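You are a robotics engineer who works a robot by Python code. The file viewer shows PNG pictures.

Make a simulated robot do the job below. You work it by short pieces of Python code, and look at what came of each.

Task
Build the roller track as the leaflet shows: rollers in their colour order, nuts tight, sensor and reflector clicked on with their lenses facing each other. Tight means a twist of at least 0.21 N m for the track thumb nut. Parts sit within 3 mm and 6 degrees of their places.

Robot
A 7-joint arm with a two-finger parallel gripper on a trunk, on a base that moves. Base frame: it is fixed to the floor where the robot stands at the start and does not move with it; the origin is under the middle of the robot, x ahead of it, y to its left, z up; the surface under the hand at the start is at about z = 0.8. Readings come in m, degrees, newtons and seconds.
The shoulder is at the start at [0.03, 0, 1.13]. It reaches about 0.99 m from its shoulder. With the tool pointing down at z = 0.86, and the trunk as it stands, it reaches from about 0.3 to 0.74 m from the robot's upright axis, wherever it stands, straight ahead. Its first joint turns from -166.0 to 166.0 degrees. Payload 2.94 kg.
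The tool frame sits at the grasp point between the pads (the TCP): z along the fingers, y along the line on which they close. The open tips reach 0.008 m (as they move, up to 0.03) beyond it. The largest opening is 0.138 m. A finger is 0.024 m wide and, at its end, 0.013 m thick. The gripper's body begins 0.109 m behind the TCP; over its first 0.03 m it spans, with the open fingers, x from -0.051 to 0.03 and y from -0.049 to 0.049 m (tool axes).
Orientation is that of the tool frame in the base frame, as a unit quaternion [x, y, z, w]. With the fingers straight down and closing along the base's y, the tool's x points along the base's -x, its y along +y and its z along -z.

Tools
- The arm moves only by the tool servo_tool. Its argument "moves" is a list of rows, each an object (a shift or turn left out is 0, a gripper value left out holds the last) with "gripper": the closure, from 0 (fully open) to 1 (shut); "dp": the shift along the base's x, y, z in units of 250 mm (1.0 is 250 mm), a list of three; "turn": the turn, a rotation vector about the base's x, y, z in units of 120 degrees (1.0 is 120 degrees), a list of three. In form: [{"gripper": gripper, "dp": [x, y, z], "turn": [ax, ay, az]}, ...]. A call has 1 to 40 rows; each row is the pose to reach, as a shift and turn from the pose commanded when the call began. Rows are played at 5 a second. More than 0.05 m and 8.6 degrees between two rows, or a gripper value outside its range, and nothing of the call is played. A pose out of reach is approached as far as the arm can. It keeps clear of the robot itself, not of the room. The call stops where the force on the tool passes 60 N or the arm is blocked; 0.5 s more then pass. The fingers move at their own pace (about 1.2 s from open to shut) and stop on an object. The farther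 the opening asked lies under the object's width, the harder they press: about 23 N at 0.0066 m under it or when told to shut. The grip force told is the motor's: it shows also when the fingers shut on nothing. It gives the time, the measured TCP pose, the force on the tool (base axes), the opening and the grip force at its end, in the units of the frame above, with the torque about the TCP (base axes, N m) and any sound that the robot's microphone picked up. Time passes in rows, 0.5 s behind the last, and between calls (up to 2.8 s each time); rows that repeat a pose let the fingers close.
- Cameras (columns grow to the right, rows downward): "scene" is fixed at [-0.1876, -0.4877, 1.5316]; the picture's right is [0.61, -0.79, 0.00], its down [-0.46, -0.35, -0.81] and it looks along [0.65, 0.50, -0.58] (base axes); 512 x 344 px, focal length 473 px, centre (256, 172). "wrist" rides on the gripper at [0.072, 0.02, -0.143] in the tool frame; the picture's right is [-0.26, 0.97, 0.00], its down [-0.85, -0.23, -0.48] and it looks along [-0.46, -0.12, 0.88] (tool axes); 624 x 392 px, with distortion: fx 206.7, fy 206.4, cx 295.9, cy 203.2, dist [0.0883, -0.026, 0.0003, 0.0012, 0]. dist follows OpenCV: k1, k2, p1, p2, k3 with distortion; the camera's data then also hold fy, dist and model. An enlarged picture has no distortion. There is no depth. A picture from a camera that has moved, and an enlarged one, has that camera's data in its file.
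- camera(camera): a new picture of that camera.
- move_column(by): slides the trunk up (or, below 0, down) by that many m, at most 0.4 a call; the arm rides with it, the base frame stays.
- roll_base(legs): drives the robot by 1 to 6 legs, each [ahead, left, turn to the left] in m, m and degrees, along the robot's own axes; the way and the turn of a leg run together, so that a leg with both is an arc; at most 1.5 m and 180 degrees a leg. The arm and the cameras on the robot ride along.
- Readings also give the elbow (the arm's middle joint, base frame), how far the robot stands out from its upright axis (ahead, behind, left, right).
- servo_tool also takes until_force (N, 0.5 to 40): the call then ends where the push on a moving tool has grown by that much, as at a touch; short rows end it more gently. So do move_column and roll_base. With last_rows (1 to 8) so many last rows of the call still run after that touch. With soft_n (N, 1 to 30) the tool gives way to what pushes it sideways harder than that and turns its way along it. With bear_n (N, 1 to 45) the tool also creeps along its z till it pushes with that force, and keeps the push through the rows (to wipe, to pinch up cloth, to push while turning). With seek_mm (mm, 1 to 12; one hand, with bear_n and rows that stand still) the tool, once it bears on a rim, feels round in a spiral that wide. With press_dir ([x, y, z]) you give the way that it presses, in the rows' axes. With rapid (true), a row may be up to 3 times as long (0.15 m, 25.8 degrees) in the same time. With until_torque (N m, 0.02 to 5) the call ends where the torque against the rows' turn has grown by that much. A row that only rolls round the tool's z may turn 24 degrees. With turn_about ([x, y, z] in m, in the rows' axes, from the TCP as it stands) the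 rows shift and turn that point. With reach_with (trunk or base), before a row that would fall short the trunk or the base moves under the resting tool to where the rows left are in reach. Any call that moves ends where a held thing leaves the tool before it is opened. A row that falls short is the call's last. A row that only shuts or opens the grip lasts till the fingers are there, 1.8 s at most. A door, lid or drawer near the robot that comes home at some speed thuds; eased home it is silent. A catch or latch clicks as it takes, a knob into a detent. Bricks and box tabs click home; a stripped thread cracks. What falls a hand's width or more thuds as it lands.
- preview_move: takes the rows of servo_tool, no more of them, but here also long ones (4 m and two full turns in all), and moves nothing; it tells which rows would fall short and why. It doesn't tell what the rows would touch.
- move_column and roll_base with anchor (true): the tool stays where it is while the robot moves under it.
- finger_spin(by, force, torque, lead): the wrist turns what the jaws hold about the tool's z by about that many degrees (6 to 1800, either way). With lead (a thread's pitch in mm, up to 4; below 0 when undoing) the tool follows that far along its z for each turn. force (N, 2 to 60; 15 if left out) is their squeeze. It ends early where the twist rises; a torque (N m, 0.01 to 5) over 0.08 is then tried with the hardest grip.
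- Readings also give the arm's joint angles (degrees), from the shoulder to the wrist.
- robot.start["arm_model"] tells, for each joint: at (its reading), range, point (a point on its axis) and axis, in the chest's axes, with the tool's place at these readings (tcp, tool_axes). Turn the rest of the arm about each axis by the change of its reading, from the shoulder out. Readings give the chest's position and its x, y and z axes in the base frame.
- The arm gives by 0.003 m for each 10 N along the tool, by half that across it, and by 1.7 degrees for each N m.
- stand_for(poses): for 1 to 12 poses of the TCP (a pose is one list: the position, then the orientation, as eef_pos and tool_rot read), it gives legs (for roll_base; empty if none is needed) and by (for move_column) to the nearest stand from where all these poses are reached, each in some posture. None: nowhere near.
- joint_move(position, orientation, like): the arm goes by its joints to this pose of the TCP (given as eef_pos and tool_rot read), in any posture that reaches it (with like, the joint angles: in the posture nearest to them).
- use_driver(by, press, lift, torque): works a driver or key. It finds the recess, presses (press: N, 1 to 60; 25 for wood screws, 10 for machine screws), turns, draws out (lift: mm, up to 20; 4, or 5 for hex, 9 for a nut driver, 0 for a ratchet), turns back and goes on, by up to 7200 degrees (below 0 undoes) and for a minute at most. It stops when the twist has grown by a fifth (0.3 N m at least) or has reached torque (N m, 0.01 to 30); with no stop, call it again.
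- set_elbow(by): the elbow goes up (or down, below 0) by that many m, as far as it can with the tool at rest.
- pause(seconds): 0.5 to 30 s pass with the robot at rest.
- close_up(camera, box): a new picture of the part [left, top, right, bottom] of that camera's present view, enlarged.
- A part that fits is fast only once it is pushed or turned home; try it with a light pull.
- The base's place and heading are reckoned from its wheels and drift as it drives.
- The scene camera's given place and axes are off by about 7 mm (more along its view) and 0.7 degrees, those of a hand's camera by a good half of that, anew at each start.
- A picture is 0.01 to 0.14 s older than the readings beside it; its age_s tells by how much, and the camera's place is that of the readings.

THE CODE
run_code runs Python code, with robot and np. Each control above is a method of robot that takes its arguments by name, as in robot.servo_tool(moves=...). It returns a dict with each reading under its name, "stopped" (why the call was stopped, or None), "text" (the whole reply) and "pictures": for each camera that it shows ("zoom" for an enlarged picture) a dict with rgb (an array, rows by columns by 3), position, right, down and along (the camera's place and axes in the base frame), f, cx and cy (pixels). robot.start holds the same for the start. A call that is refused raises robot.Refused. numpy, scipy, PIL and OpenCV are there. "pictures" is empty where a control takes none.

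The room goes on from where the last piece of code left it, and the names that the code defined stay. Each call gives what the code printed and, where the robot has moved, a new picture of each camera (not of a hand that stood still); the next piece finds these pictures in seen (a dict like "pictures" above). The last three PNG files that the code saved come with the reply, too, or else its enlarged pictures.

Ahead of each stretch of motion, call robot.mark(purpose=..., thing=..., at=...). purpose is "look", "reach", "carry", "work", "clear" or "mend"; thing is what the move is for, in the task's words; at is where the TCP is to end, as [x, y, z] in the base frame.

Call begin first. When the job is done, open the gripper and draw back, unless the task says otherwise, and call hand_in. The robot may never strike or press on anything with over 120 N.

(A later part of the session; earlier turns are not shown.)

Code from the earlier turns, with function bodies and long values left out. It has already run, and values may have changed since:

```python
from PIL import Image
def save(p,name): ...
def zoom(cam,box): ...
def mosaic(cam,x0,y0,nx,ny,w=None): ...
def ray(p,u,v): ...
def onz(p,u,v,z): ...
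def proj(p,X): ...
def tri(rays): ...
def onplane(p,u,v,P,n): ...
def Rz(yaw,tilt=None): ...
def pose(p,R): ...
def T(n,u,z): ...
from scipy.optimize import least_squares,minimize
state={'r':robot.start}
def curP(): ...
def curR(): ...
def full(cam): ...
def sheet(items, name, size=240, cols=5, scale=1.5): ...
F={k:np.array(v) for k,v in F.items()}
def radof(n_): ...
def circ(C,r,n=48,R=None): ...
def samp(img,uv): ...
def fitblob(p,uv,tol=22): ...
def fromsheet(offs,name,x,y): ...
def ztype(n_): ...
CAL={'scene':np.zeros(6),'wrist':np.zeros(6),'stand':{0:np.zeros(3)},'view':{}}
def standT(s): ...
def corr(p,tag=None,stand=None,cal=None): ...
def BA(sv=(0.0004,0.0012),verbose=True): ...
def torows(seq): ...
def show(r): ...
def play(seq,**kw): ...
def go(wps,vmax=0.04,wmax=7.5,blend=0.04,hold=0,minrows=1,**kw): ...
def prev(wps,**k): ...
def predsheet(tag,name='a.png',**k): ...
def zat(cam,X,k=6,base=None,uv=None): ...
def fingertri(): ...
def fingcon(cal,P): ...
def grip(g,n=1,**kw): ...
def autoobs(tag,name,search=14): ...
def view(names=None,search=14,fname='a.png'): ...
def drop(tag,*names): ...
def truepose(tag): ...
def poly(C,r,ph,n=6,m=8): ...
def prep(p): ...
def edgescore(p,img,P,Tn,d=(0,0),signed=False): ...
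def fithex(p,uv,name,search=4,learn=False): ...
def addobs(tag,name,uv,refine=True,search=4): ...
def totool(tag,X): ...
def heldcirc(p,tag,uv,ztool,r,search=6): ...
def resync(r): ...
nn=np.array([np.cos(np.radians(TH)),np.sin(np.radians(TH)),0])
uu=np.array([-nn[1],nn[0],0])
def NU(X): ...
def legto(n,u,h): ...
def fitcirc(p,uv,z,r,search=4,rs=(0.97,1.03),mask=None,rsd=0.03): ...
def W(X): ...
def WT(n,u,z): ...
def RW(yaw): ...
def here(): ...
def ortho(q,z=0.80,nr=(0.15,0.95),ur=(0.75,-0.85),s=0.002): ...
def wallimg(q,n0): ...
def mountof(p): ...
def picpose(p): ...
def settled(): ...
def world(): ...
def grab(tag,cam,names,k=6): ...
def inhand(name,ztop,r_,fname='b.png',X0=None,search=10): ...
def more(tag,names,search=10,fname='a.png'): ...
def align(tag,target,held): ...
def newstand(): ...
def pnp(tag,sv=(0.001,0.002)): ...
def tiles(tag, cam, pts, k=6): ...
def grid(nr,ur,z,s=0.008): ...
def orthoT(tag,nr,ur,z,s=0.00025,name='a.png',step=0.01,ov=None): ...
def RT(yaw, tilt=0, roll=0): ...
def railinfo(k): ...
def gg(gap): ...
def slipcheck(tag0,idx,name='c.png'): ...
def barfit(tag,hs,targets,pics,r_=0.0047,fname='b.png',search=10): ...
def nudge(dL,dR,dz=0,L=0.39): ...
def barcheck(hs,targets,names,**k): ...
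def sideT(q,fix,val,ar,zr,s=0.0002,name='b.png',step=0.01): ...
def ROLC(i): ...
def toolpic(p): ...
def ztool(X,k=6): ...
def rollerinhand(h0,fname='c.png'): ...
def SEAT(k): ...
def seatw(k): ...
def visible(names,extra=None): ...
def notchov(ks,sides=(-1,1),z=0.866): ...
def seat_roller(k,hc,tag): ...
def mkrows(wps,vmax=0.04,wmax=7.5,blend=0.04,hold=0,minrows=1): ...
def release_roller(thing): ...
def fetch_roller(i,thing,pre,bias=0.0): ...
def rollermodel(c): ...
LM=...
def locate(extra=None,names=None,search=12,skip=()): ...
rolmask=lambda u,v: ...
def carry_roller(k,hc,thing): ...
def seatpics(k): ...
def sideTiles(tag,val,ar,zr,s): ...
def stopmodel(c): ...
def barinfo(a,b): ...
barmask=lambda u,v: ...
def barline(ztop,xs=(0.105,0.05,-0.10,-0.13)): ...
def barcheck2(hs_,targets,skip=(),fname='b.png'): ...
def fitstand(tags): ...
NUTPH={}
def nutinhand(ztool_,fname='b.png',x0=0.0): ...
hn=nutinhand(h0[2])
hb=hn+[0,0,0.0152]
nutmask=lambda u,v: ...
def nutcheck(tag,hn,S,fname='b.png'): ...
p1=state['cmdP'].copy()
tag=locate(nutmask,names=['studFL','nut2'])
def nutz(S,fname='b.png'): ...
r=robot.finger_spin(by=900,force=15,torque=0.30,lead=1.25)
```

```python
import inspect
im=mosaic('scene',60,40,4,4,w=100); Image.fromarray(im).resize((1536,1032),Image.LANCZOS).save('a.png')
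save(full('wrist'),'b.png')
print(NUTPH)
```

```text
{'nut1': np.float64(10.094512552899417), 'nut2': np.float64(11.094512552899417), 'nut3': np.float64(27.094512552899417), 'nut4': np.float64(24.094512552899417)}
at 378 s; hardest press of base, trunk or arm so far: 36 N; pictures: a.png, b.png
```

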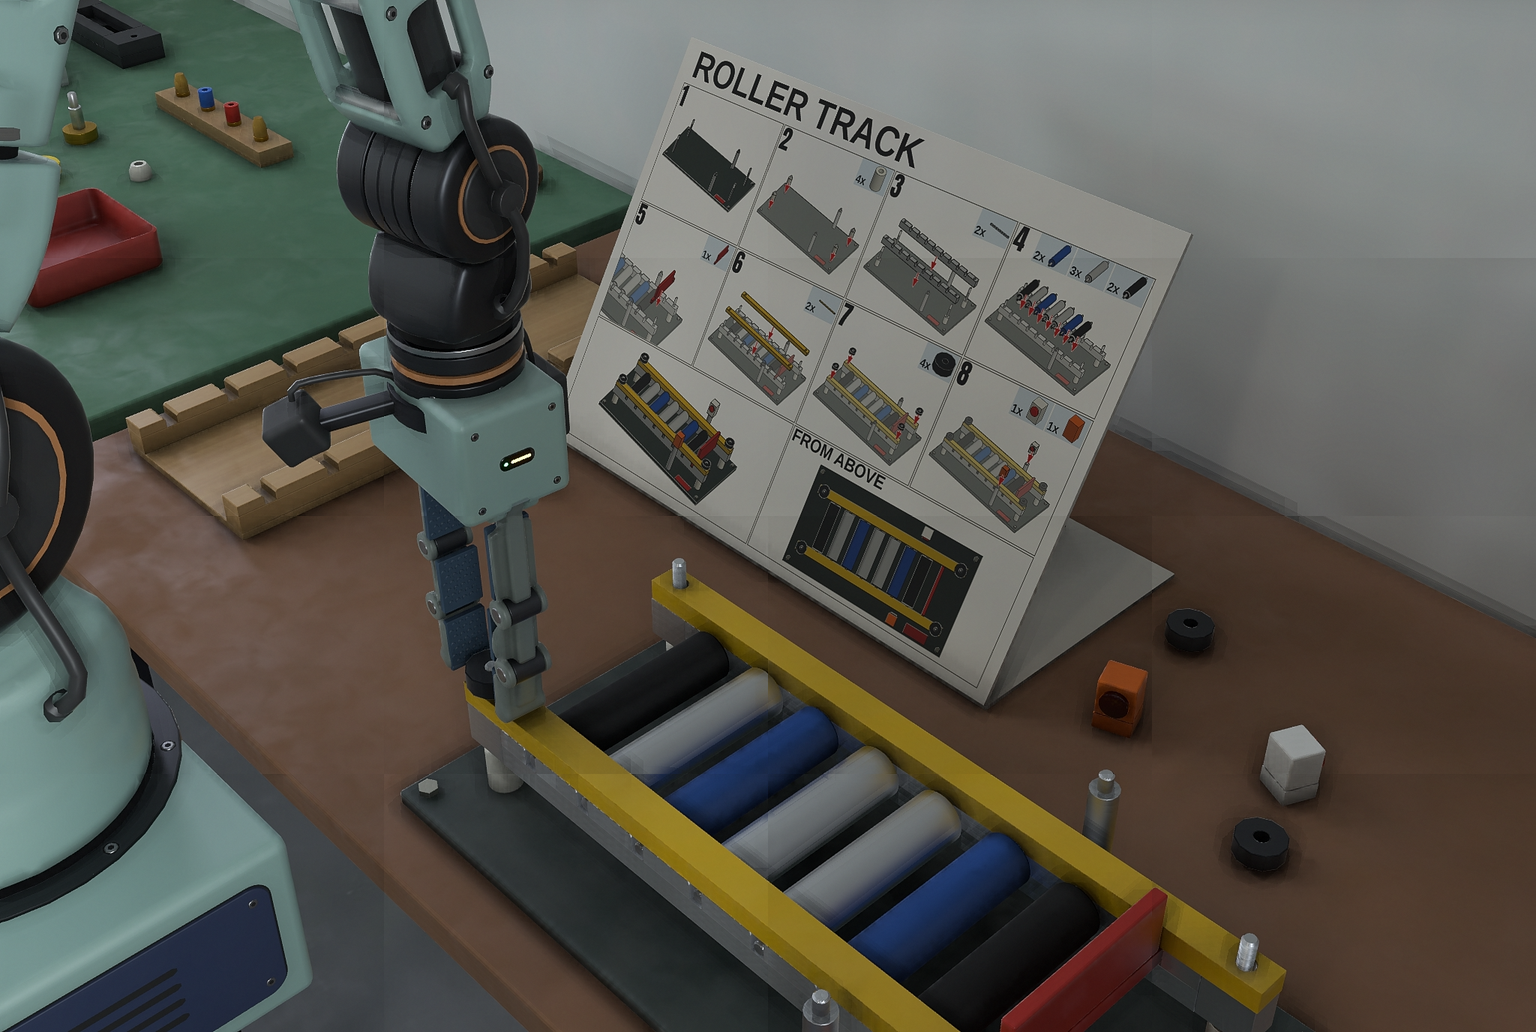

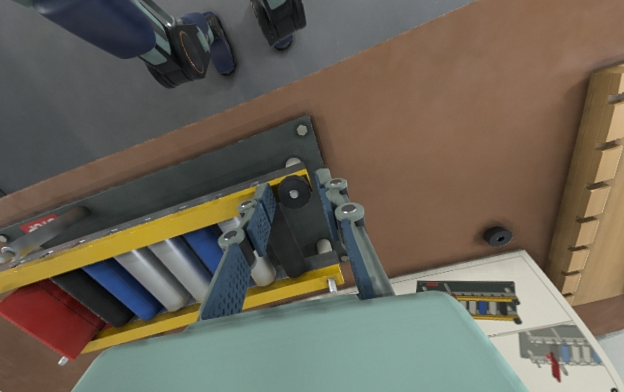

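```python
state['g']=gg(0.042)
ZN=0.833
h=here();print(h)
a=NU(F['nut2'])
robot.mark(purpose='reach',thing='track thumb nut',at=list(WT(a[0],a[1],ZN)))
wps=[(WT(h[0],h[1],0.955),RW(0),gg(0.042),0.025),(WT(a[0]-0.02,a[1]-0.03,0.93),RW(11.1),gg(0.042)),(WT(a[0],a[1],ZN+0.025),RW(11.1),gg(0.042),0.03)]
prev(wps,blend=0.025)
r=go(wps,blend=0.025)
tag=locate(skip=('studNL',))
d=align(tag,F['nut2'],np.array([0,0,ZN+0.025-0.8144]))
```

```text
[0.297  0.1263 0.9108]
14 rows: every row is in reach
t 381.0 P [0.5496 0.285  0.8581] err mm [-0.4  1.3  0.1] deg [ 0.34  0.24 -0.29] F [-0.2, 0.1, -0.3] M [0.02, 0.0, 0.06] gap 0.0423 gf 0.0 J [-32.7, 57.5, 0.7, 79.7, -0.5, 43.0, 23.1] stopped None
    joints allow a turn about the tool's z of: [180.0, -230.0] | hardest press of base, trunk or arm so far: 36 N | stops so far: 1
w46 ['boltFL 6.00', 'nut2 4.33']
pnp {'boltFL': 0.1, 'nut2': 0.1}
target - held (mm, n u z) [ 1.7074 -1.5913  0.1054] view corr [-0.9558 -0.3045  0.6126] [-0.072   0.0427  0.0156] settled-cmd [-0.1141  2.1996 -0.6549]
at 381 s; hardest press of base, trunk or arm so far: 36 N; pictures: scene, wrist, a.png
```

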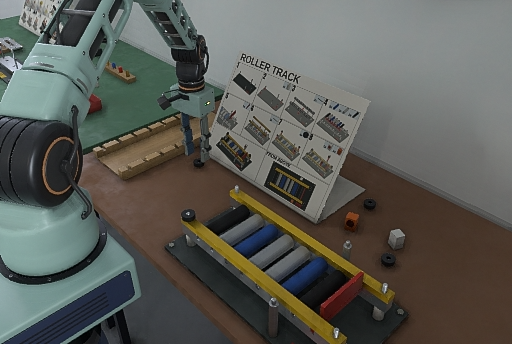

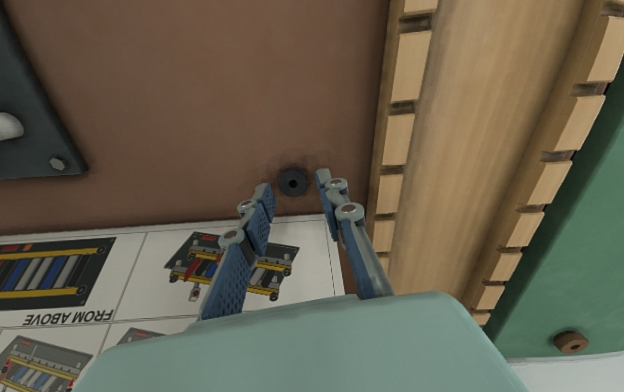

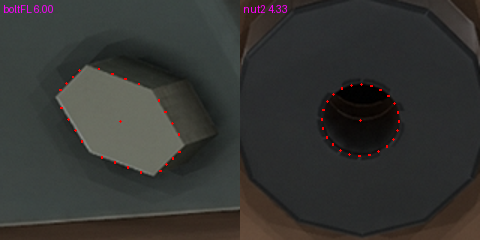

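```python
P=state['cmdP']+d; P[2]=ZN
r=go([(P,None,None,0.02)])
r=grip(1.0)
hn=nutinhand(totool(tag,F['nut2'])[2]-0.025)
```

```text
t 381.9 P [0.5497 0.282  0.8367] err mm [-1.7  0.2  3.7] deg [ 0.34  0.24 -0.29] F [0.4, -0.4, 0.4] M [-0.01, 0.02, 0.04] gap 0.0423 gf 0.1 J [-32.3, 60.1, 0.7, 79.0, -0.6, 41.0, 22.8] stopped None
    joints allow a turn about the tool's z of: [180.0, -230.0] | hardest press of base, trunk or arm so far: 36 N | stops so far: 1
t 382.7 P [0.5496 0.282  0.8363] err mm [-1.8  0.2  3.3] deg [ 0.34  0.24 -0.29] F [-0.3, -0.3, 0.0] M [-0.01, 0.0, 0.03] gap 0.0288 gf 22.6 J [-32.3, 60.1, 0.7, 79.0, -0.6, 41.0, 22.8] stopped None
    mean force: [-0.11, 0.44, -0.05] | joints allow a turn about the tool's z of: [180.0, -230.0] | hardest press of base, trunk or arm so far: 36 N | stops so far: 1
nut in hand [ 0.33  0.33 18.48] phase 0.3
at 383 s; hardest press of base, trunk or arm so far: 36 N; pictures: scene, wrist, b.png
```

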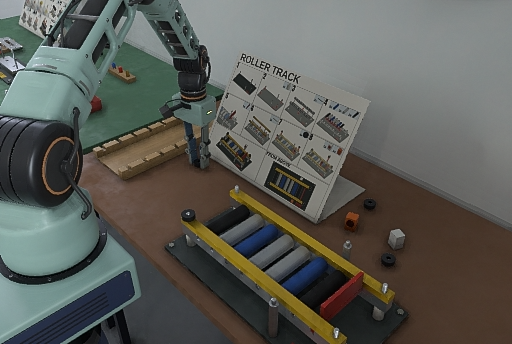

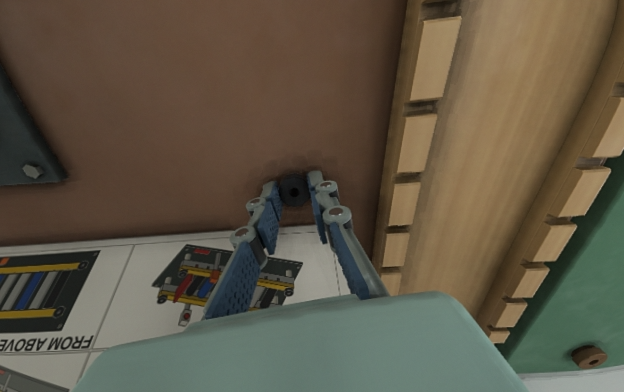

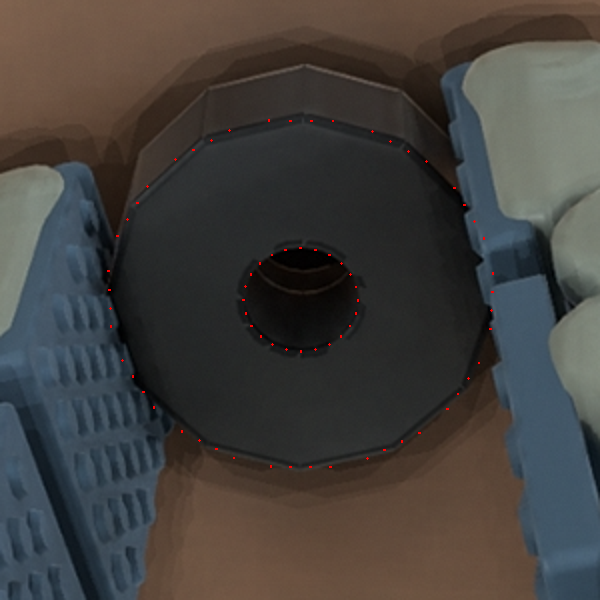

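```python
print(world()[0], NU(world()[0]), state['cmdP'], state['r']['chest position'])
tag=locate(skip=('studNL','nut2'))
print(totool(tag,F['nut2'])*1e3)
p=ztool(np.array([0,0,0.02]),6);img=prep(p)
for z in np.arange(0.016,0.0245,0.001):
    f=lambda x:-(edgescore(p,img,*poly(np.array([x[0],x[1],z*1e3])*1e-3,0.0149,np.radians(x[2]),12,4))+edgescore(p,img,*poly(np.array([x[0],x[1],z*1e3])*1e-3,0.0043,0,24,1)))
    x0=0.33-(z-0.0185)*1e3*0.45;y0=0.33-(z-0.0185)*1e3*0.12
    s=minimize(f,[x0,y0,0],method='Nelder-Mead',options={'initial_simplex':np.array([x0,y0,0])+np.vstack([np.zeros(3),np.diag([.15,.15,2])])})
    print(round(z*1e3,1),s.x.round(2),round(-s.fun,3))
q=corr(zat('scene',F['nut2'],6)); sheet([('',q,F['nut2'],circ(F['nut2'],0.0149,24))],'b.png',size=300,scale=3)
```

```text
[0.5504 0.2791 0.8342] [0.4994 0.3626 0.8342] [0.5514 0.2818 0.833 ] [-0.0109, 0.0452, 1.1988]
w47 ['boltFL 6.00']
pnp {'boltFL': 0.0}
[-0.229   2.3003 19.6869]
16.0 [1.39 0.64 1.76] 2.142
17.0 [0.95 0.49 1.8 ] 2.162
18.0 [0.52 0.39 0.55] 2.165
19.0 [0.04 0.24 0.92] 2.11
20.0 [-0.44  0.23  0.95] 2.081
21.0 [-0.67  0.16 -0.03] 2.091
22.0 [-1.14 -0.   -0.13] 2.119
23.0 [-1.61 -0.15 -0.57] 2.056
24.0 [-2.09 -0.2  -0.25] 1.988
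at 383 s; hardest press of base, trunk or arm so far: 36 N; pictures: a.png, b.png
```

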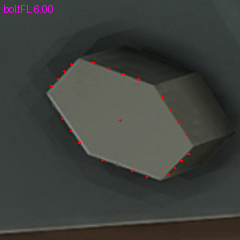

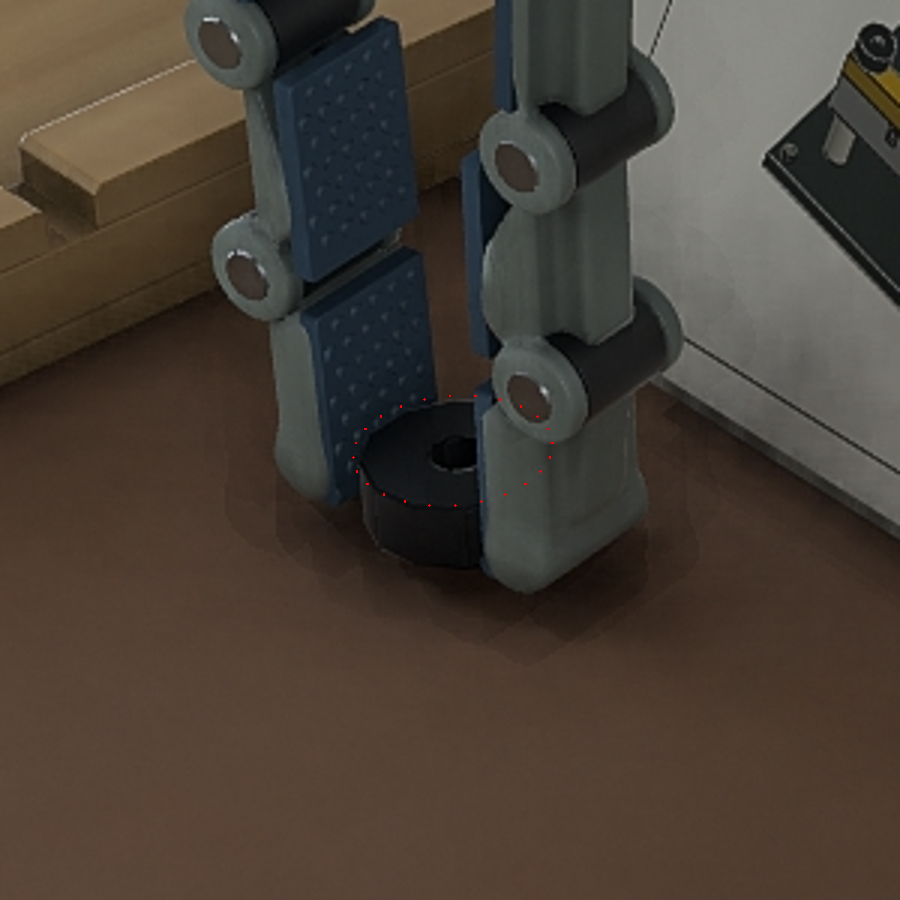

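```python
hn=np.array([-0.05,0.25,19.3])*1e-3; hb=hn+[0,0,0.0152]
LM.remove('nut2')
S=F['studFL'];a=NU(S);h=here()
zh=0.8952+0.005+hb[2]
robot.mark(purpose='carry',thing='track thumb nut',at=list(WT(a[0],a[1],0.918)))
wps=[(WT(h[0]-0.01,h[1]-0.015,0.915),RW(12),None,0.03),(WT(a[0]+0.012,a[1]+0.04,0.965),RW(19),None),(WT(a[0],a[1],0.96),RW(20),None,0.025),(WT(a[0],a[1],zh),RW(20),None,0.015)]
prev(wps,blend=0.03)
r=go(wps,blend=0.03,hold=1)
tag=locate(nutmask,skip=('studFL',))
d=nutcheck(tag,hn,S)
```

```text
14 rows: every row is in reach
t 385.8 P [0.4447 0.0578 0.9355] err mm [-0.7 -1.5  0.8] deg [ 0.35 -0.08 -0.12] F [1.2, -0.3, 0.8] M [0.02, 0.01, -0.02] gap 0.0288 gf 22.5 J [-8.3, 31.0, 3.0, 117.9, -2.4, 31.0, -6.5] stopped None
    joints allow a turn about the tool's z of: [230.0, -220.0] | hardest press of base, trunk or arm so far: 36 N | stops so far: 1
w48 ['nut3 4.25', 'nut4 4.22']
pnp {'nut3': 1.9, 'nut4': 6.4}
target - held (mm, n u z) [  3.6059  -3.7103 -10.1115] view corr [-2.3509  4.7797  3.7211] [ 0.1001 -0.1393 -0.1365] settled-cmd [-1.123  -1.0818  1.3123]
tool tilt (deg, n u) [0.19 0.36]
scene miss [ 1.4556 -0.7584  0.4892]
at 386 s; hardest press of base, trunk or arm so far: 36 N; pictures: scene, wrist, a.png, b.png
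```

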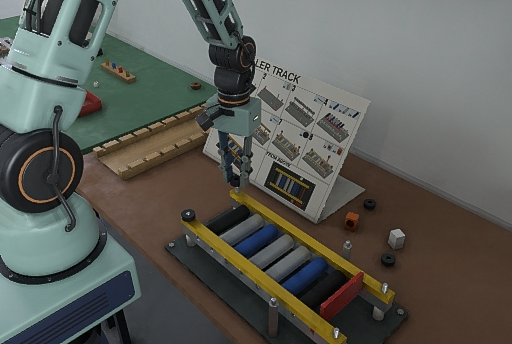

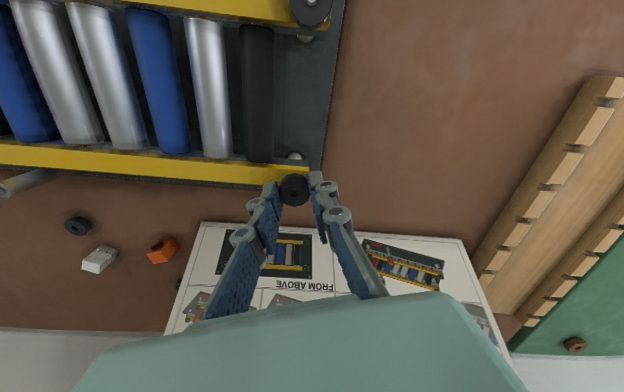

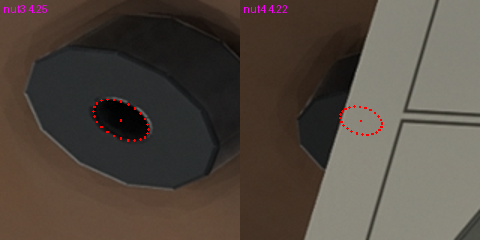

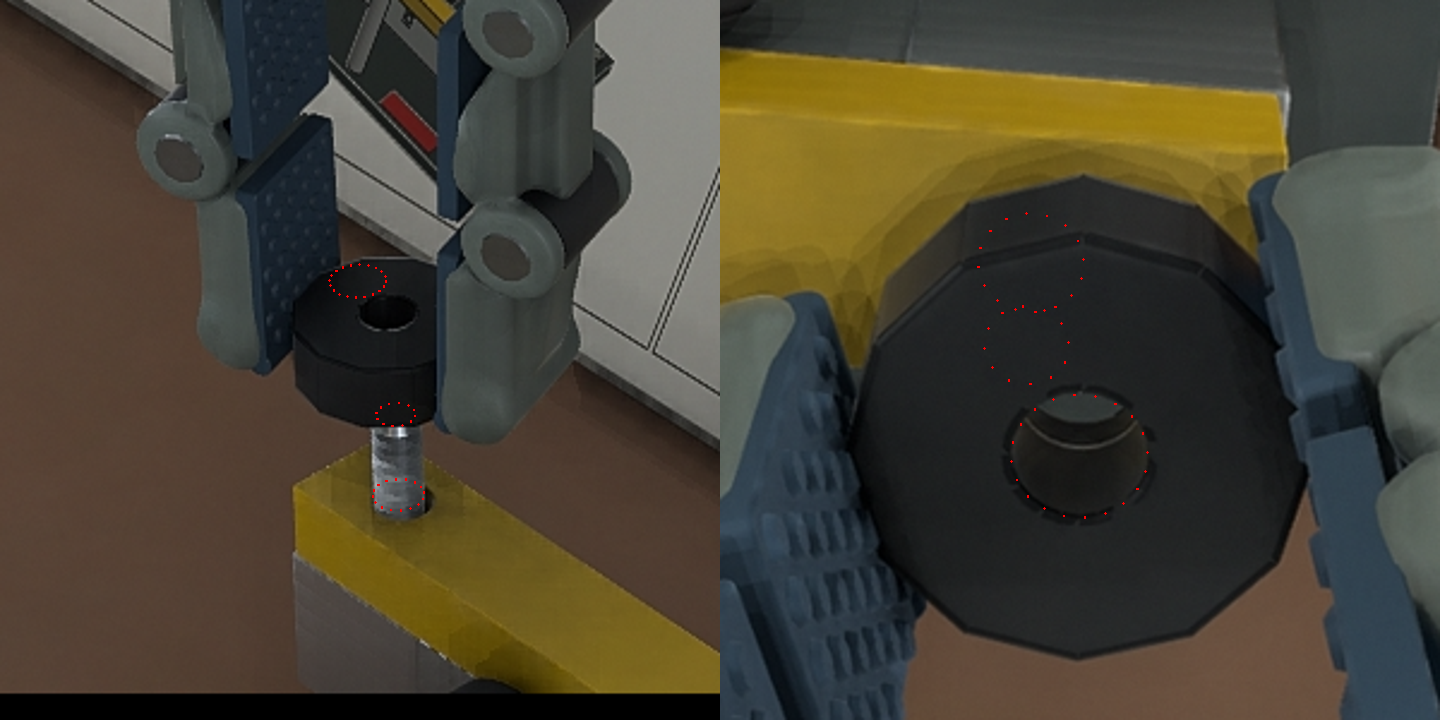

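```python
drop(tag,'nut4');CAL['view'].pop(tag,None)
more(tag,['nut3','studNL','postF'],search=12)
pnp(tag)
d=nutcheck(tag,hn,S)
```

```text
not in view studNL
not in view postF
pnp {'nut3': 0.1}
target - held (mm, n u z) [ 1.3736  0.8473 -5.9336] view corr [-0.3336  0.0312 -0.2422] [ 0.0209  0.0297 -0.0247] settled-cmd [-1.123  -1.0818  1.3123]
tool tilt (deg, n u) [0.03 0.26]
scene miss [-0.2436  0.0426 -0.171 ]
at 386 s; hardest press of base, trunk or arm so far: 36 N; pictures: a.png, b.png
```

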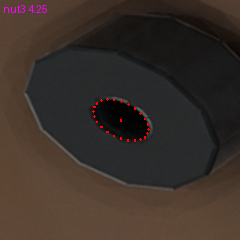

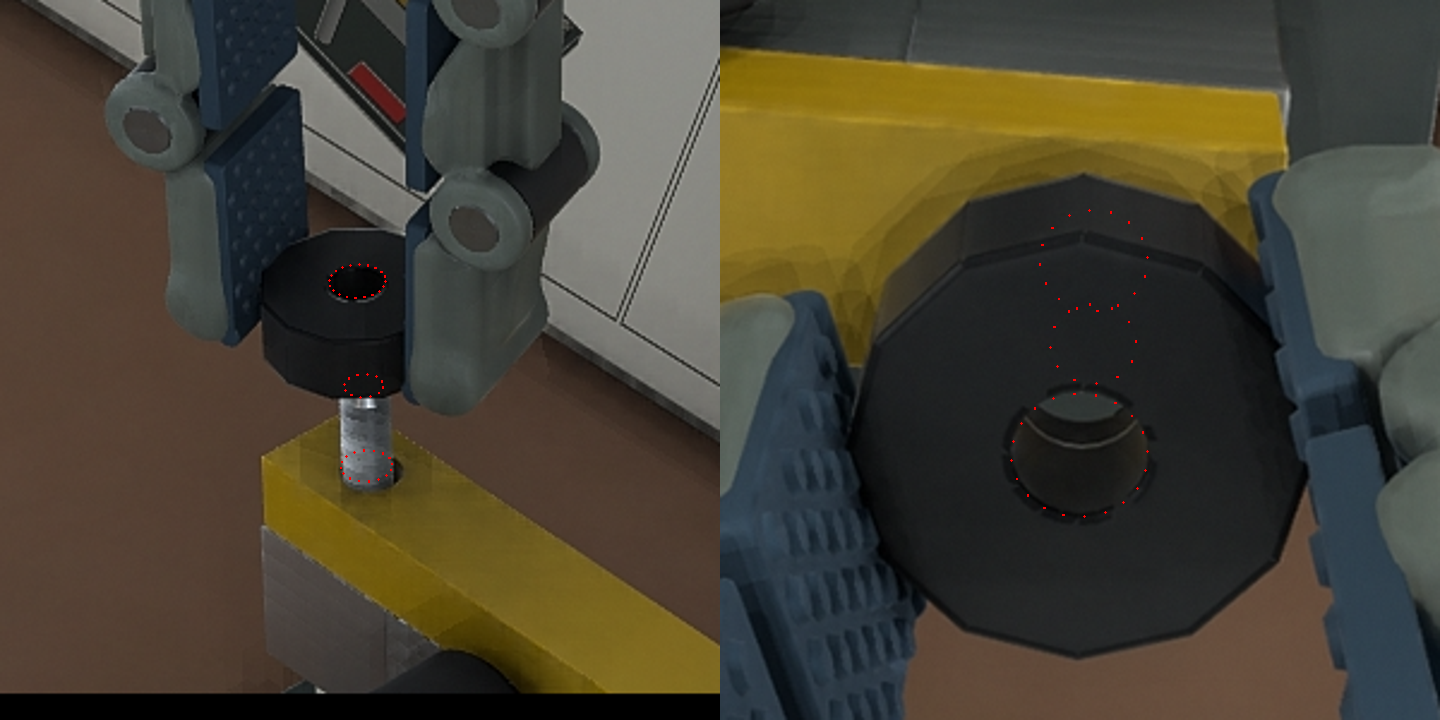

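```python
P=state['cmdP']+[d[0],d[1],0]
P1=P+[0,0,-0.003];P2=P+[0,0,d[2]-0.0125]
r=go([(P1,None,None,0.003),(P2,None,None,0.004)],blend=0.004,until_force=3)
print(NU(world()[0]))
tag=locate(nutmask,skip=('studFL','nut4'))
d=nutcheck(tag,hn,S)
```

```text
t 387.2 P [0.4474 0.0595 0.9303] err mm [0. 0. 0.] deg [ 0.35 -0.08 -0.12] F [0.3, -0.7, 0.4] M [0.0, 0.0, -0.01] gap 0.0288 gf 22.9 J [-8.5, 31.9, 2.9, 117.5, -2.5, 30.4, -6.3] stopped stopped in row 4: the force on the tool changed by as much as was asked; the commanded pose now lies on the row's line, as far along as the tool got
    joints allow a turn about the tool's z of: [230.0, -220.0] | hardest press of base, trunk or arm so far: 36 N | stops so far: 1 | stopped in row 4: the force on the tool changed by as much as was asked; the commanded pose now lies on the row's line, as far along as the tool got
[0.4307 0.1283 0.931 ]
w49 ['nut3 4.25']
pnp {'nut3': 0.0}
target - held (mm, n u z) [-0.2836 -1.3815 -1.2337] view corr [-0.0317 -0.0695  0.0708] [-0.0098 -0.0007 -0.0051] settled-cmd [-1.536   0.7532  0.6566]
tool tilt (deg, n u) [0.02 0.31]
scene miss [-0.0744 -0.644  -0.7394]
at 387 s; hardest press of base, trunk or arm so far: 36 N; pictures: scene, wrist, a.png, b.png
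```

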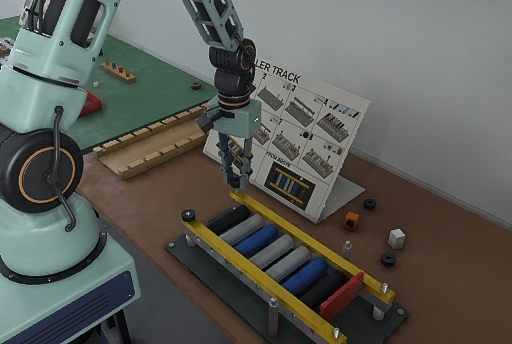

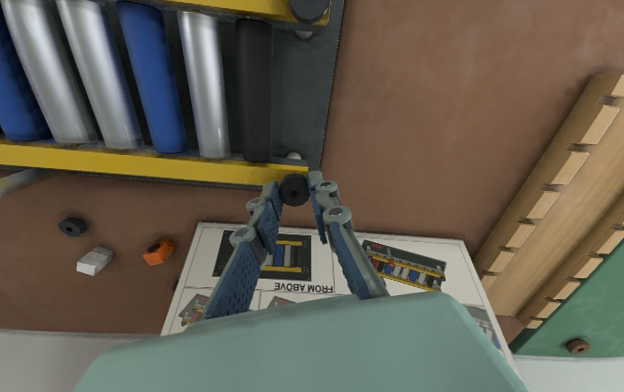

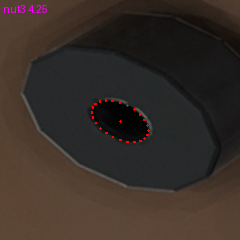

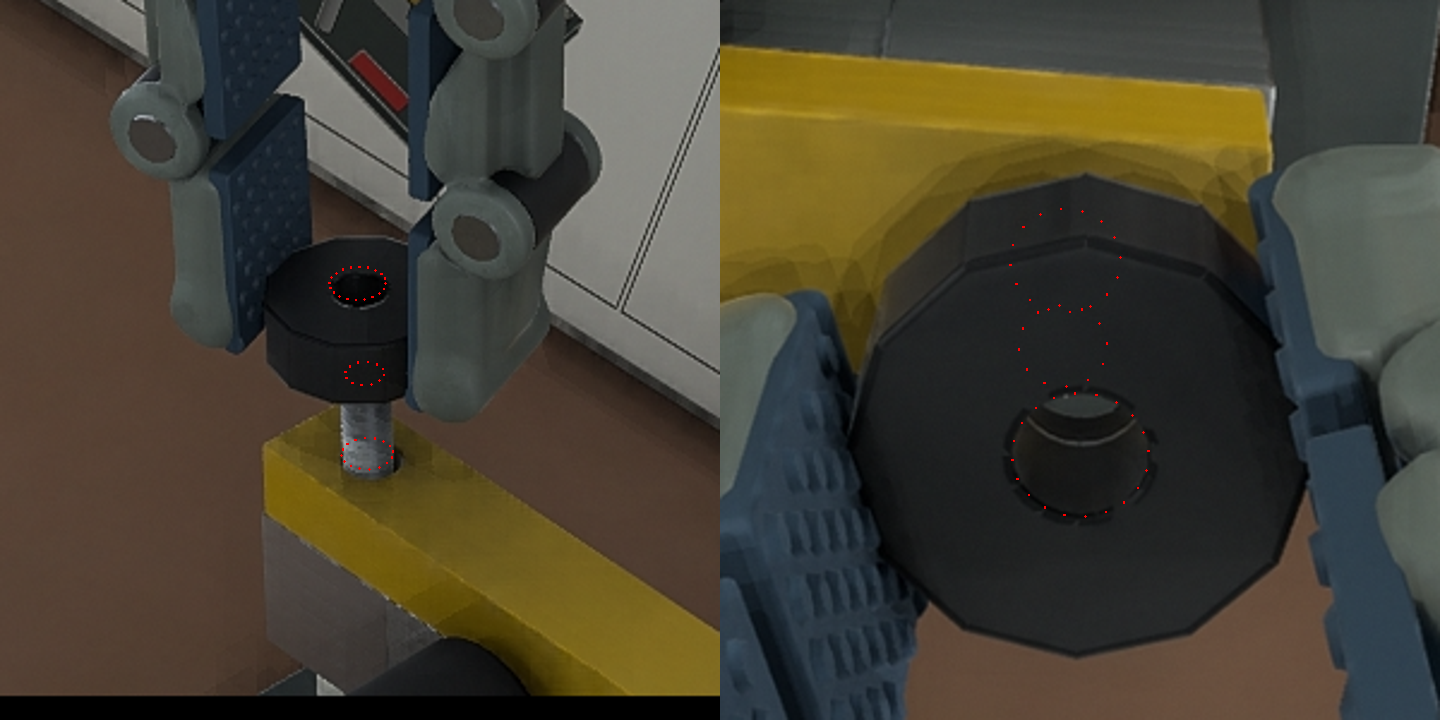

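```python
dd=W(T(-0.0003,-0.0011,0))-W(T(0,0,0))
P=state['cmdP']+dd
r=go([(P,None,None,0.001),(P+[0,0,-0.0135],None,None,0.003)],blend=0.001,until_force=4)
print(NU(world()[0]))
tag=locate(nutmask,skip=('studFL','nut4'))
d=nutcheck(tag,hn,S)
```

```text
t 389.3 P [0.4462 0.0582 0.9194] err mm [0. 0. 0.] deg [ 0.24 -0.09 -0.12] F [-0.3, 0.1, 0.6] M [0.02, 0.02, 0.01] gap 0.0283 gf 22.7 J [-8.4, 33.4, 2.8, 117.7, -2.6, 28.9, -6.4] stopped stopped in row 8: the force on the tool changed by as much as was asked; the commanded pose now lies on the row's line, as far along as the tool got
    joints allow a turn about the tool's z of: [230.0, -220.0] | hardest press of base, trunk or arm so far: 36 N | stops so far: 1 | stopped in row 8: the force on the tool changed by as much as was asked; the commanded pose now lies on the row's line, as far along as the tool got
[0.4298 0.1266 0.92  ]
w50 ['nut3 4.26']
pnp {'nut3': 0.0}
target - held (mm, n u z) [ 0.8662  0.0922 10.0553] view corr [-0.1782  0.1127 -0.2708] [ 0.0279  0.0206 -0.0097] settled-cmd [-1.4744  0.5369  0.6407]
tool tilt (deg, n u) [-0.01  0.25]
scene miss [ 0.3395 -0.7411 -0.4664]
at 389 s; hardest press of base, trunk or arm so far: 36 N; pictures: scene, wrist, a.png, b.png
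```

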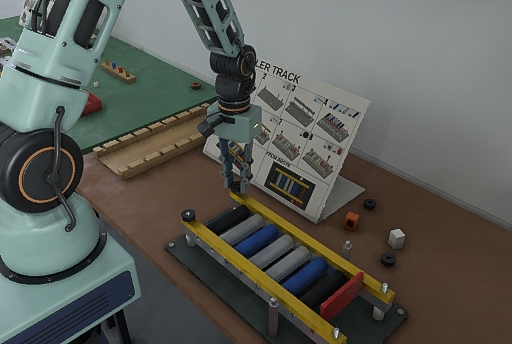

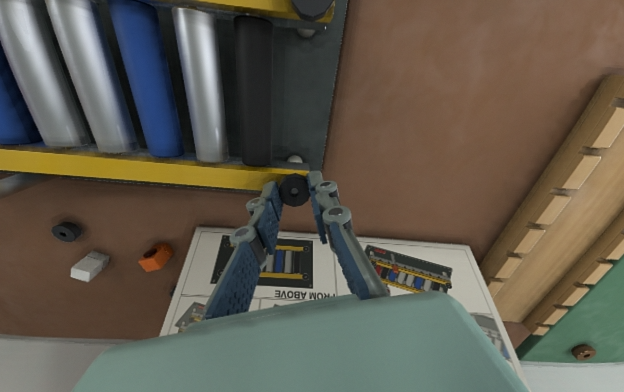

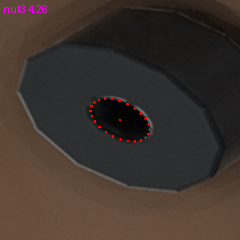

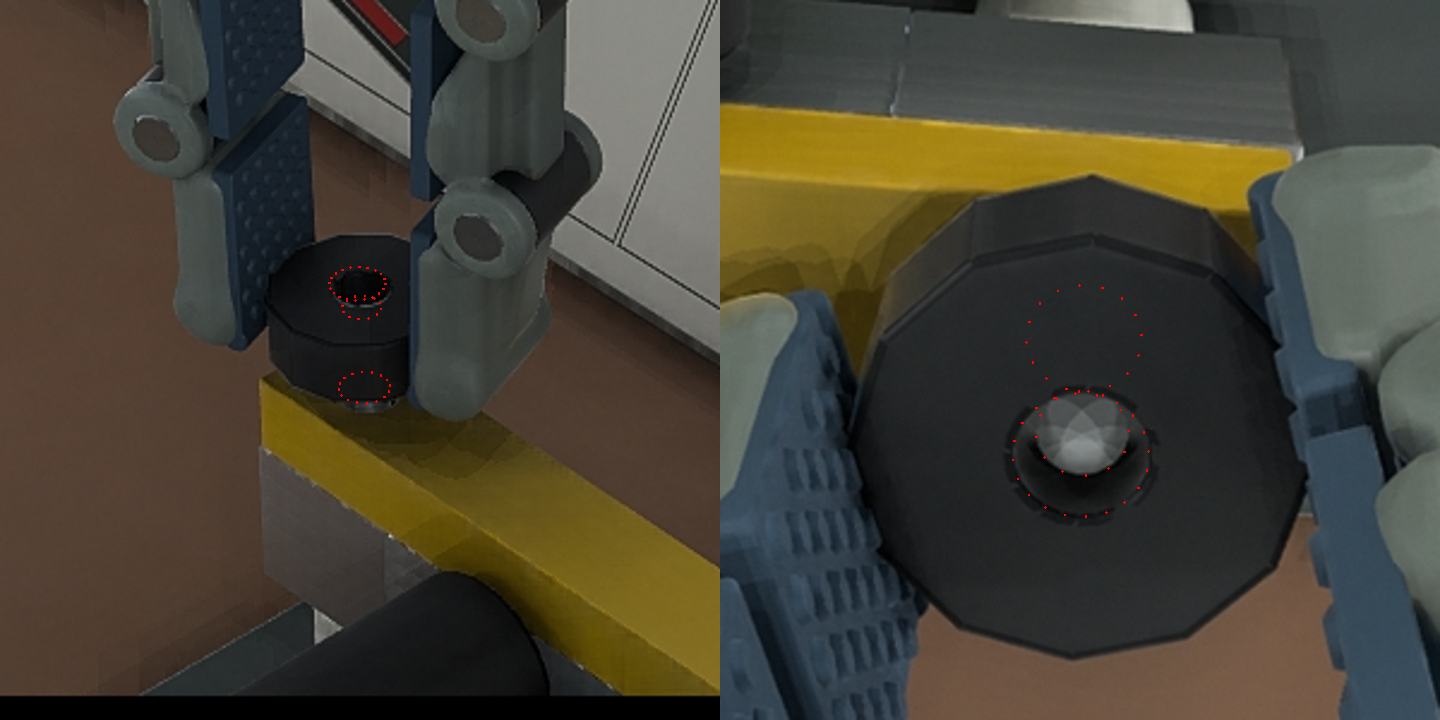

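```python
robot.mark(purpose='work',thing='track thumb nut',at=list(curP()-[0,0,0.0057]))
r=robot.finger_spin(by=1800,force=15,torque=0.30,lead=1.25);resync(r);state['g']=gg(r['finger_gap'])
print(r['stopped']); nutz(S)
```

```text
t 455.2 P [0.4452 0.0594 0.9143] err mm [0. 0. 0.] deg [0. 0. 0.] F [-0.2, 0.5, 0.4] M [-0.01, 0.0, -0.01] gap 0.0431 gf 0.0 J [-47.3, 43.2, -44.2, 118.3, 50.5, 38.3, 159.5] stopped None
    mean force: [0.15, -0.23, 0.01] | hardest press of base, trunk or arm so far: 36 N | stops so far: 1 | fingers rolled: 1290.0 | strokes: 8
   base [-0.0116, 0.0448, -8.3] chest [-0.0109, 0.0452, 1.1988] trunk [-0.419, 0.034]
None
nut top z 0.8942 phase 0
at 455 s; hardest press of base, trunk or arm so far: 36 N; pictures: scene, wrist, b.png
```

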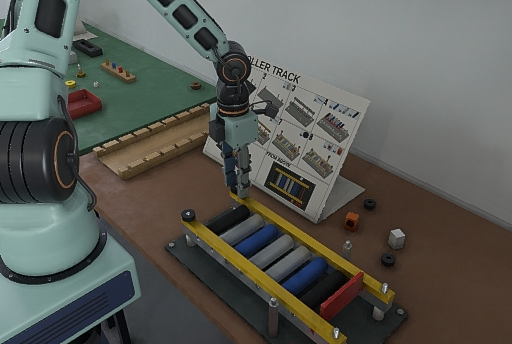

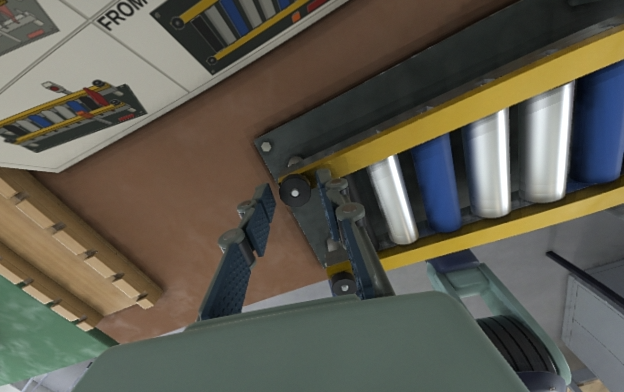

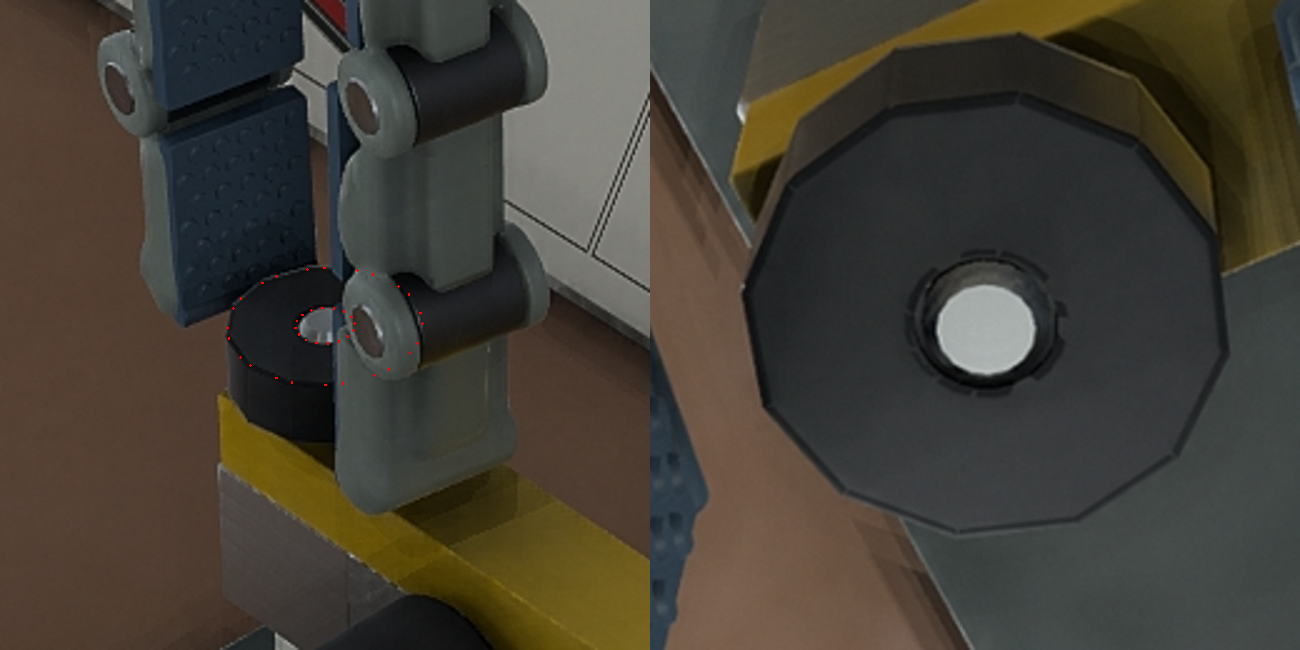

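```python
r=robot.finger_spin(by=720,force=15,torque=0.30,lead=1.25);resync(r);state['g']=gg(r['finger_gap'])
print(r['stopped']); nutz(S)
```

```text
t 477.8 P [0.4449 0.0591 0.9139] err mm [0. 0. 0.] deg [0. 0. 0.] F [1.1, 0.5, 0.9] M [-0.01, 0.02, 0.02] gap 0.042 gf 0.1 J [-38.2, 38.6, -32.5, 118.2, 37.9, 33.0, 114.3] stopped the twist at the wrist rose to the torque asked for
    mean force: [0.06, -0.09, 0.26] | hardest press of base, trunk or arm so far: 36 N | stops so far: 1 | fingers rolled: 148.0 | strokes: 3 | stopped: the twist at the wrist rose to the torque asked for
   base [-0.0116, 0.0448, -8.3] chest [-0.0109, 0.0452, 1.1988] trunk [-0.419, 0.034]
the twist at the wrist rose to the torque asked for
nut top z 0.8937 phase 24
at 478 s; hardest press of base, trunk or arm so far: 36 N; pictures: scene, wrist, b.png
```

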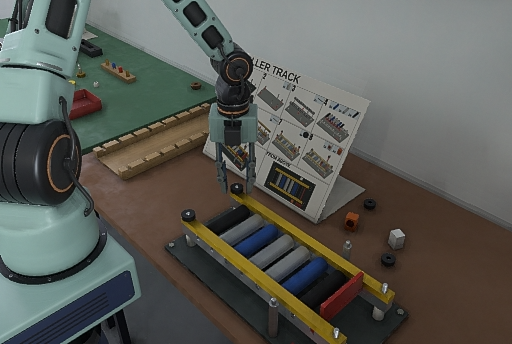

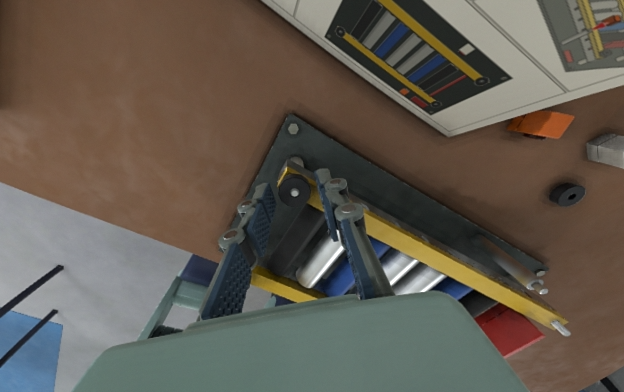

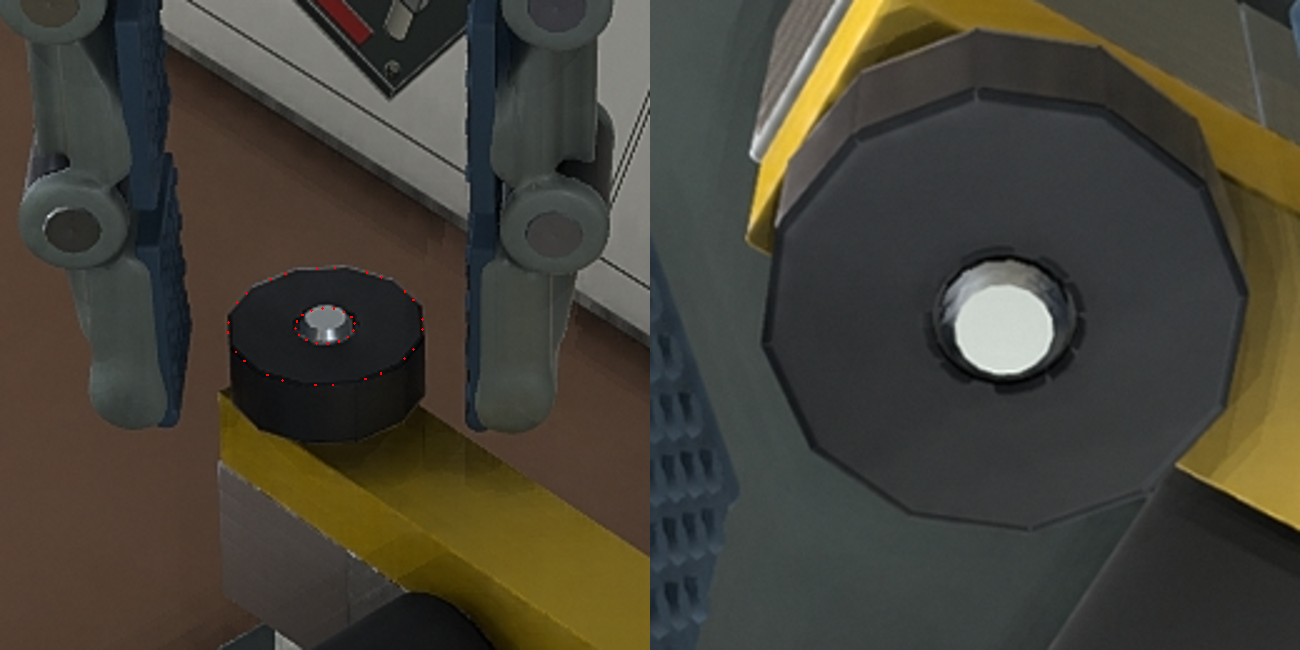

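```python
def yawnow():
    x=(standT(state['stand'])[0]*state['cmdR']).apply([-1,0,0]);return np.degrees(np.arctan2(x@uu,x@nn))
y0=yawnow();h=here();print(y0,h)
a=NU(F['nut3'])
robot.mark(purpose='reach',thing='track thumb nut',at=list(WT(a[0],a[1],ZN)))
Y=-17.9
wps=[(WT(h[0],h[1],0.965),RW(y0),gg(0.042),0.025),(WT(0.50,-0.10,0.975),RW(y0*0.25+Y*0.75),None),(WT(a[0]-0.005,a[1]+0.01,0.925),RW(Y),None),(WT(a[0],a[1],ZN+0.025),RW(Y),None,0.025)]
prev(wps,blend=0.03)
r=go(wps,blend=0.03,hold=1)
tag=locate()
d=align(tag,F['nut3'],np.array([0,0,ZN+0.025-0.8144]))
X=totool(tag,F['nut3']);hh=nutinhand(X[2],x0=X[0])
```

```text
-135.02783409655783 [0.43   0.127  0.9139]
23 rows: every row is in reach
t 482.8 P [ 0.5303 -0.2789  0.8596] err mm [ 0.6 -0.9  1.6] deg [-0.16 -0.2  -0.42] F [-0.1, 0.4, -0.8] M [0.03, -0.02, -0.03] gap 0.042 gf 0.1 J [18.4, 59.9, -8.3, 75.1, 9.9, 45.6, -10.8] stopped None
    joints allow a turn about the tool's z of: [210.0, -200.0] | hardest press of base, trunk or arm so far: 36 N | stops so far: 1
w51 ['studFR 2.93', 'boltFR 6.00', 'nut3 4.32', 'nut4 4.27']
pnp {'studFR': 0.7, 'boltFR': 5.1, 'nut3': 0.7, 'nut4': 0.4}
drop boltFR
pnp {'studFR': 0.4, 'nut3': 2.9, 'nut4': 0.4}
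drop nut3
pnp {'studFR': 0.1, 'nut4': 0.2}
target - held (mm, n u z) [ 0.3254  0.8819 -1.3212] view corr [-0.9472  1.5217  0.8855] [0.0443 0.0822 0.3647] settled-cmd [ 0.3342 -2.6125  0.5861]
nut in hand [-0.43 -0.01 44.92] phase -1.4
at 483 s; hardest press of base, trunk or arm so far: 36 N; pictures: scene, wrist, a.png, b.png
```

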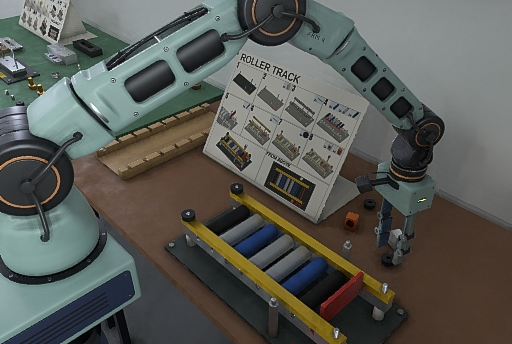

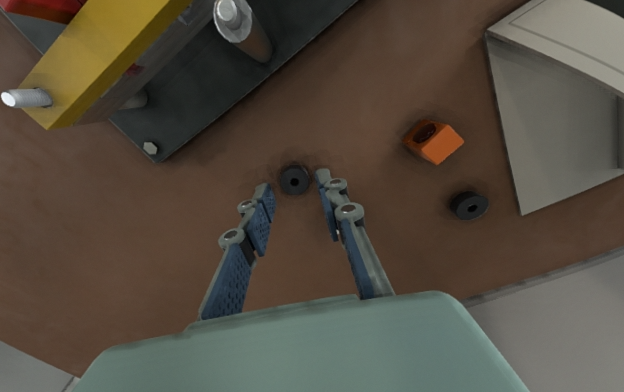

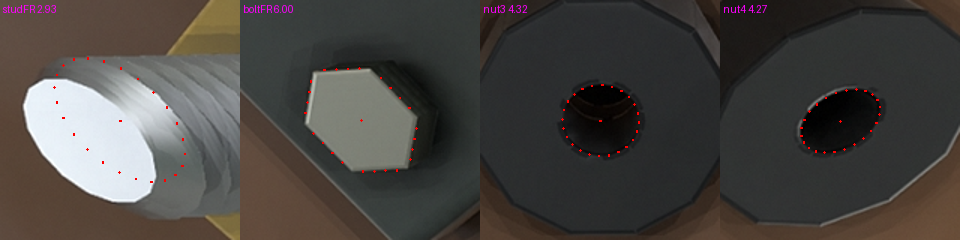

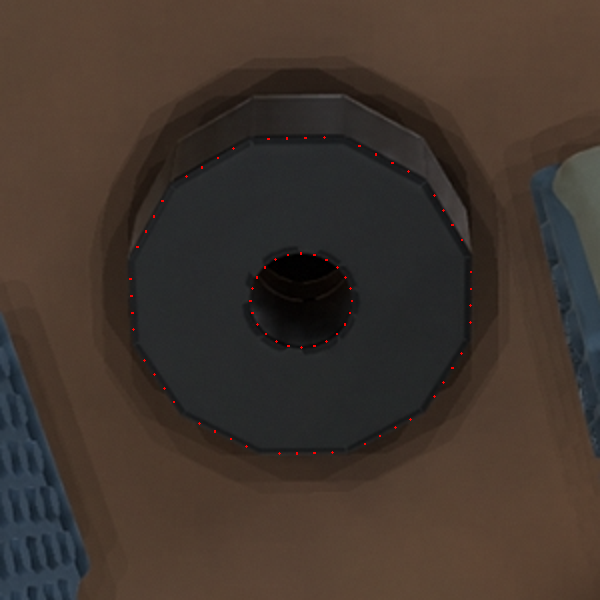

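```python
drop(tag,'studFR');CAL['view'].pop(tag,None)
more(tag,['nut3','nut4','boltFR'],search=12);pnp(tag)
d=align(tag,F['nut3'],np.array([0,0,ZN+0.025-0.8144]))
def nutinhand(ztool_,fname='b.png',x0=0.0):
    p=ztool(np.array([x0,0,ztool_]),6);img=prep(p);res=[]
    f=lambda x:-(edgescore(p,img,*poly(np.array([x[0],x[1],ztool_*1e3])*1e-3,0.0149,np.radians(x[2]),12,4))+edgescore(p,img,*poly(np.array([x[0],x[1],ztool_*1e3])*1e-3,0.0043,0,24,1)))
    for a in (0,7.5,15,22.5):
        b=min((f([x,y,a]),x,y,a) for x in x0*1e3+np.arange(-2.4,2.5,0.2) for y in np.arange(-0.8,0.9,0.2))
        res.append(minimize(f,b[1:],method='Nelder-Mead',options={'initial_simplex':np.array(b[1:])+np.vstack([np.zeros(3),np.diag([.1,.1,2])])}))
    s=min(res,key=lambda s:s.fun)
    c=np.array([s.x[0]*1e-3,s.x[1]*1e-3,ztool_]);print('nut in hand',(c*1e3).round(2),'phase',s.x[2].round(1),[(round(r_.x[2],1),round(-r_.fun,2)) for r_ in res])
    sheet([('',p,c,np.vstack([poly(c,0.0149,np.radians(s.x[2]),12,4)[0],circ(c,0.0043,24)]))],fname,size=300,scale=2);return c
X=totool(tag,F['nut3']);hh=nutinhand(X[2],x0=X[0])
PARTS={'refl':[],'sens':[]}
PARTS['refl'].append((tag,zat('wrist',T(0.605,-0.078,0.82),6)))
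save(PARTS['refl'][-1][1],'c.png')
```

```text
pnp {'nut4': 0.1, 'nut3': 0.1, 'boltFR': 0.1}
target - held (mm, n u z) [ 0.1821 -0.073  -0.539 ] view corr [-0.484   2.7506  0.0703] [0.0278 0.0634 0.1022] settled-cmd [ 0.3342 -2.6125  0.5861]
nut in hand [-0.18  0.05 44.14] phase -1.3 [(np.float64(-1.3), np.float64(2.25)), (np.float64(9.3), np.float64(2.19)), (np.float64(18.2), np.float64(2.2)), (np.float64(29.6), np.float64(2.25))]
at 483 s; hardest press of base, trunk or arm so far: 36 N; pictures: a.png, b.png, c.png
```

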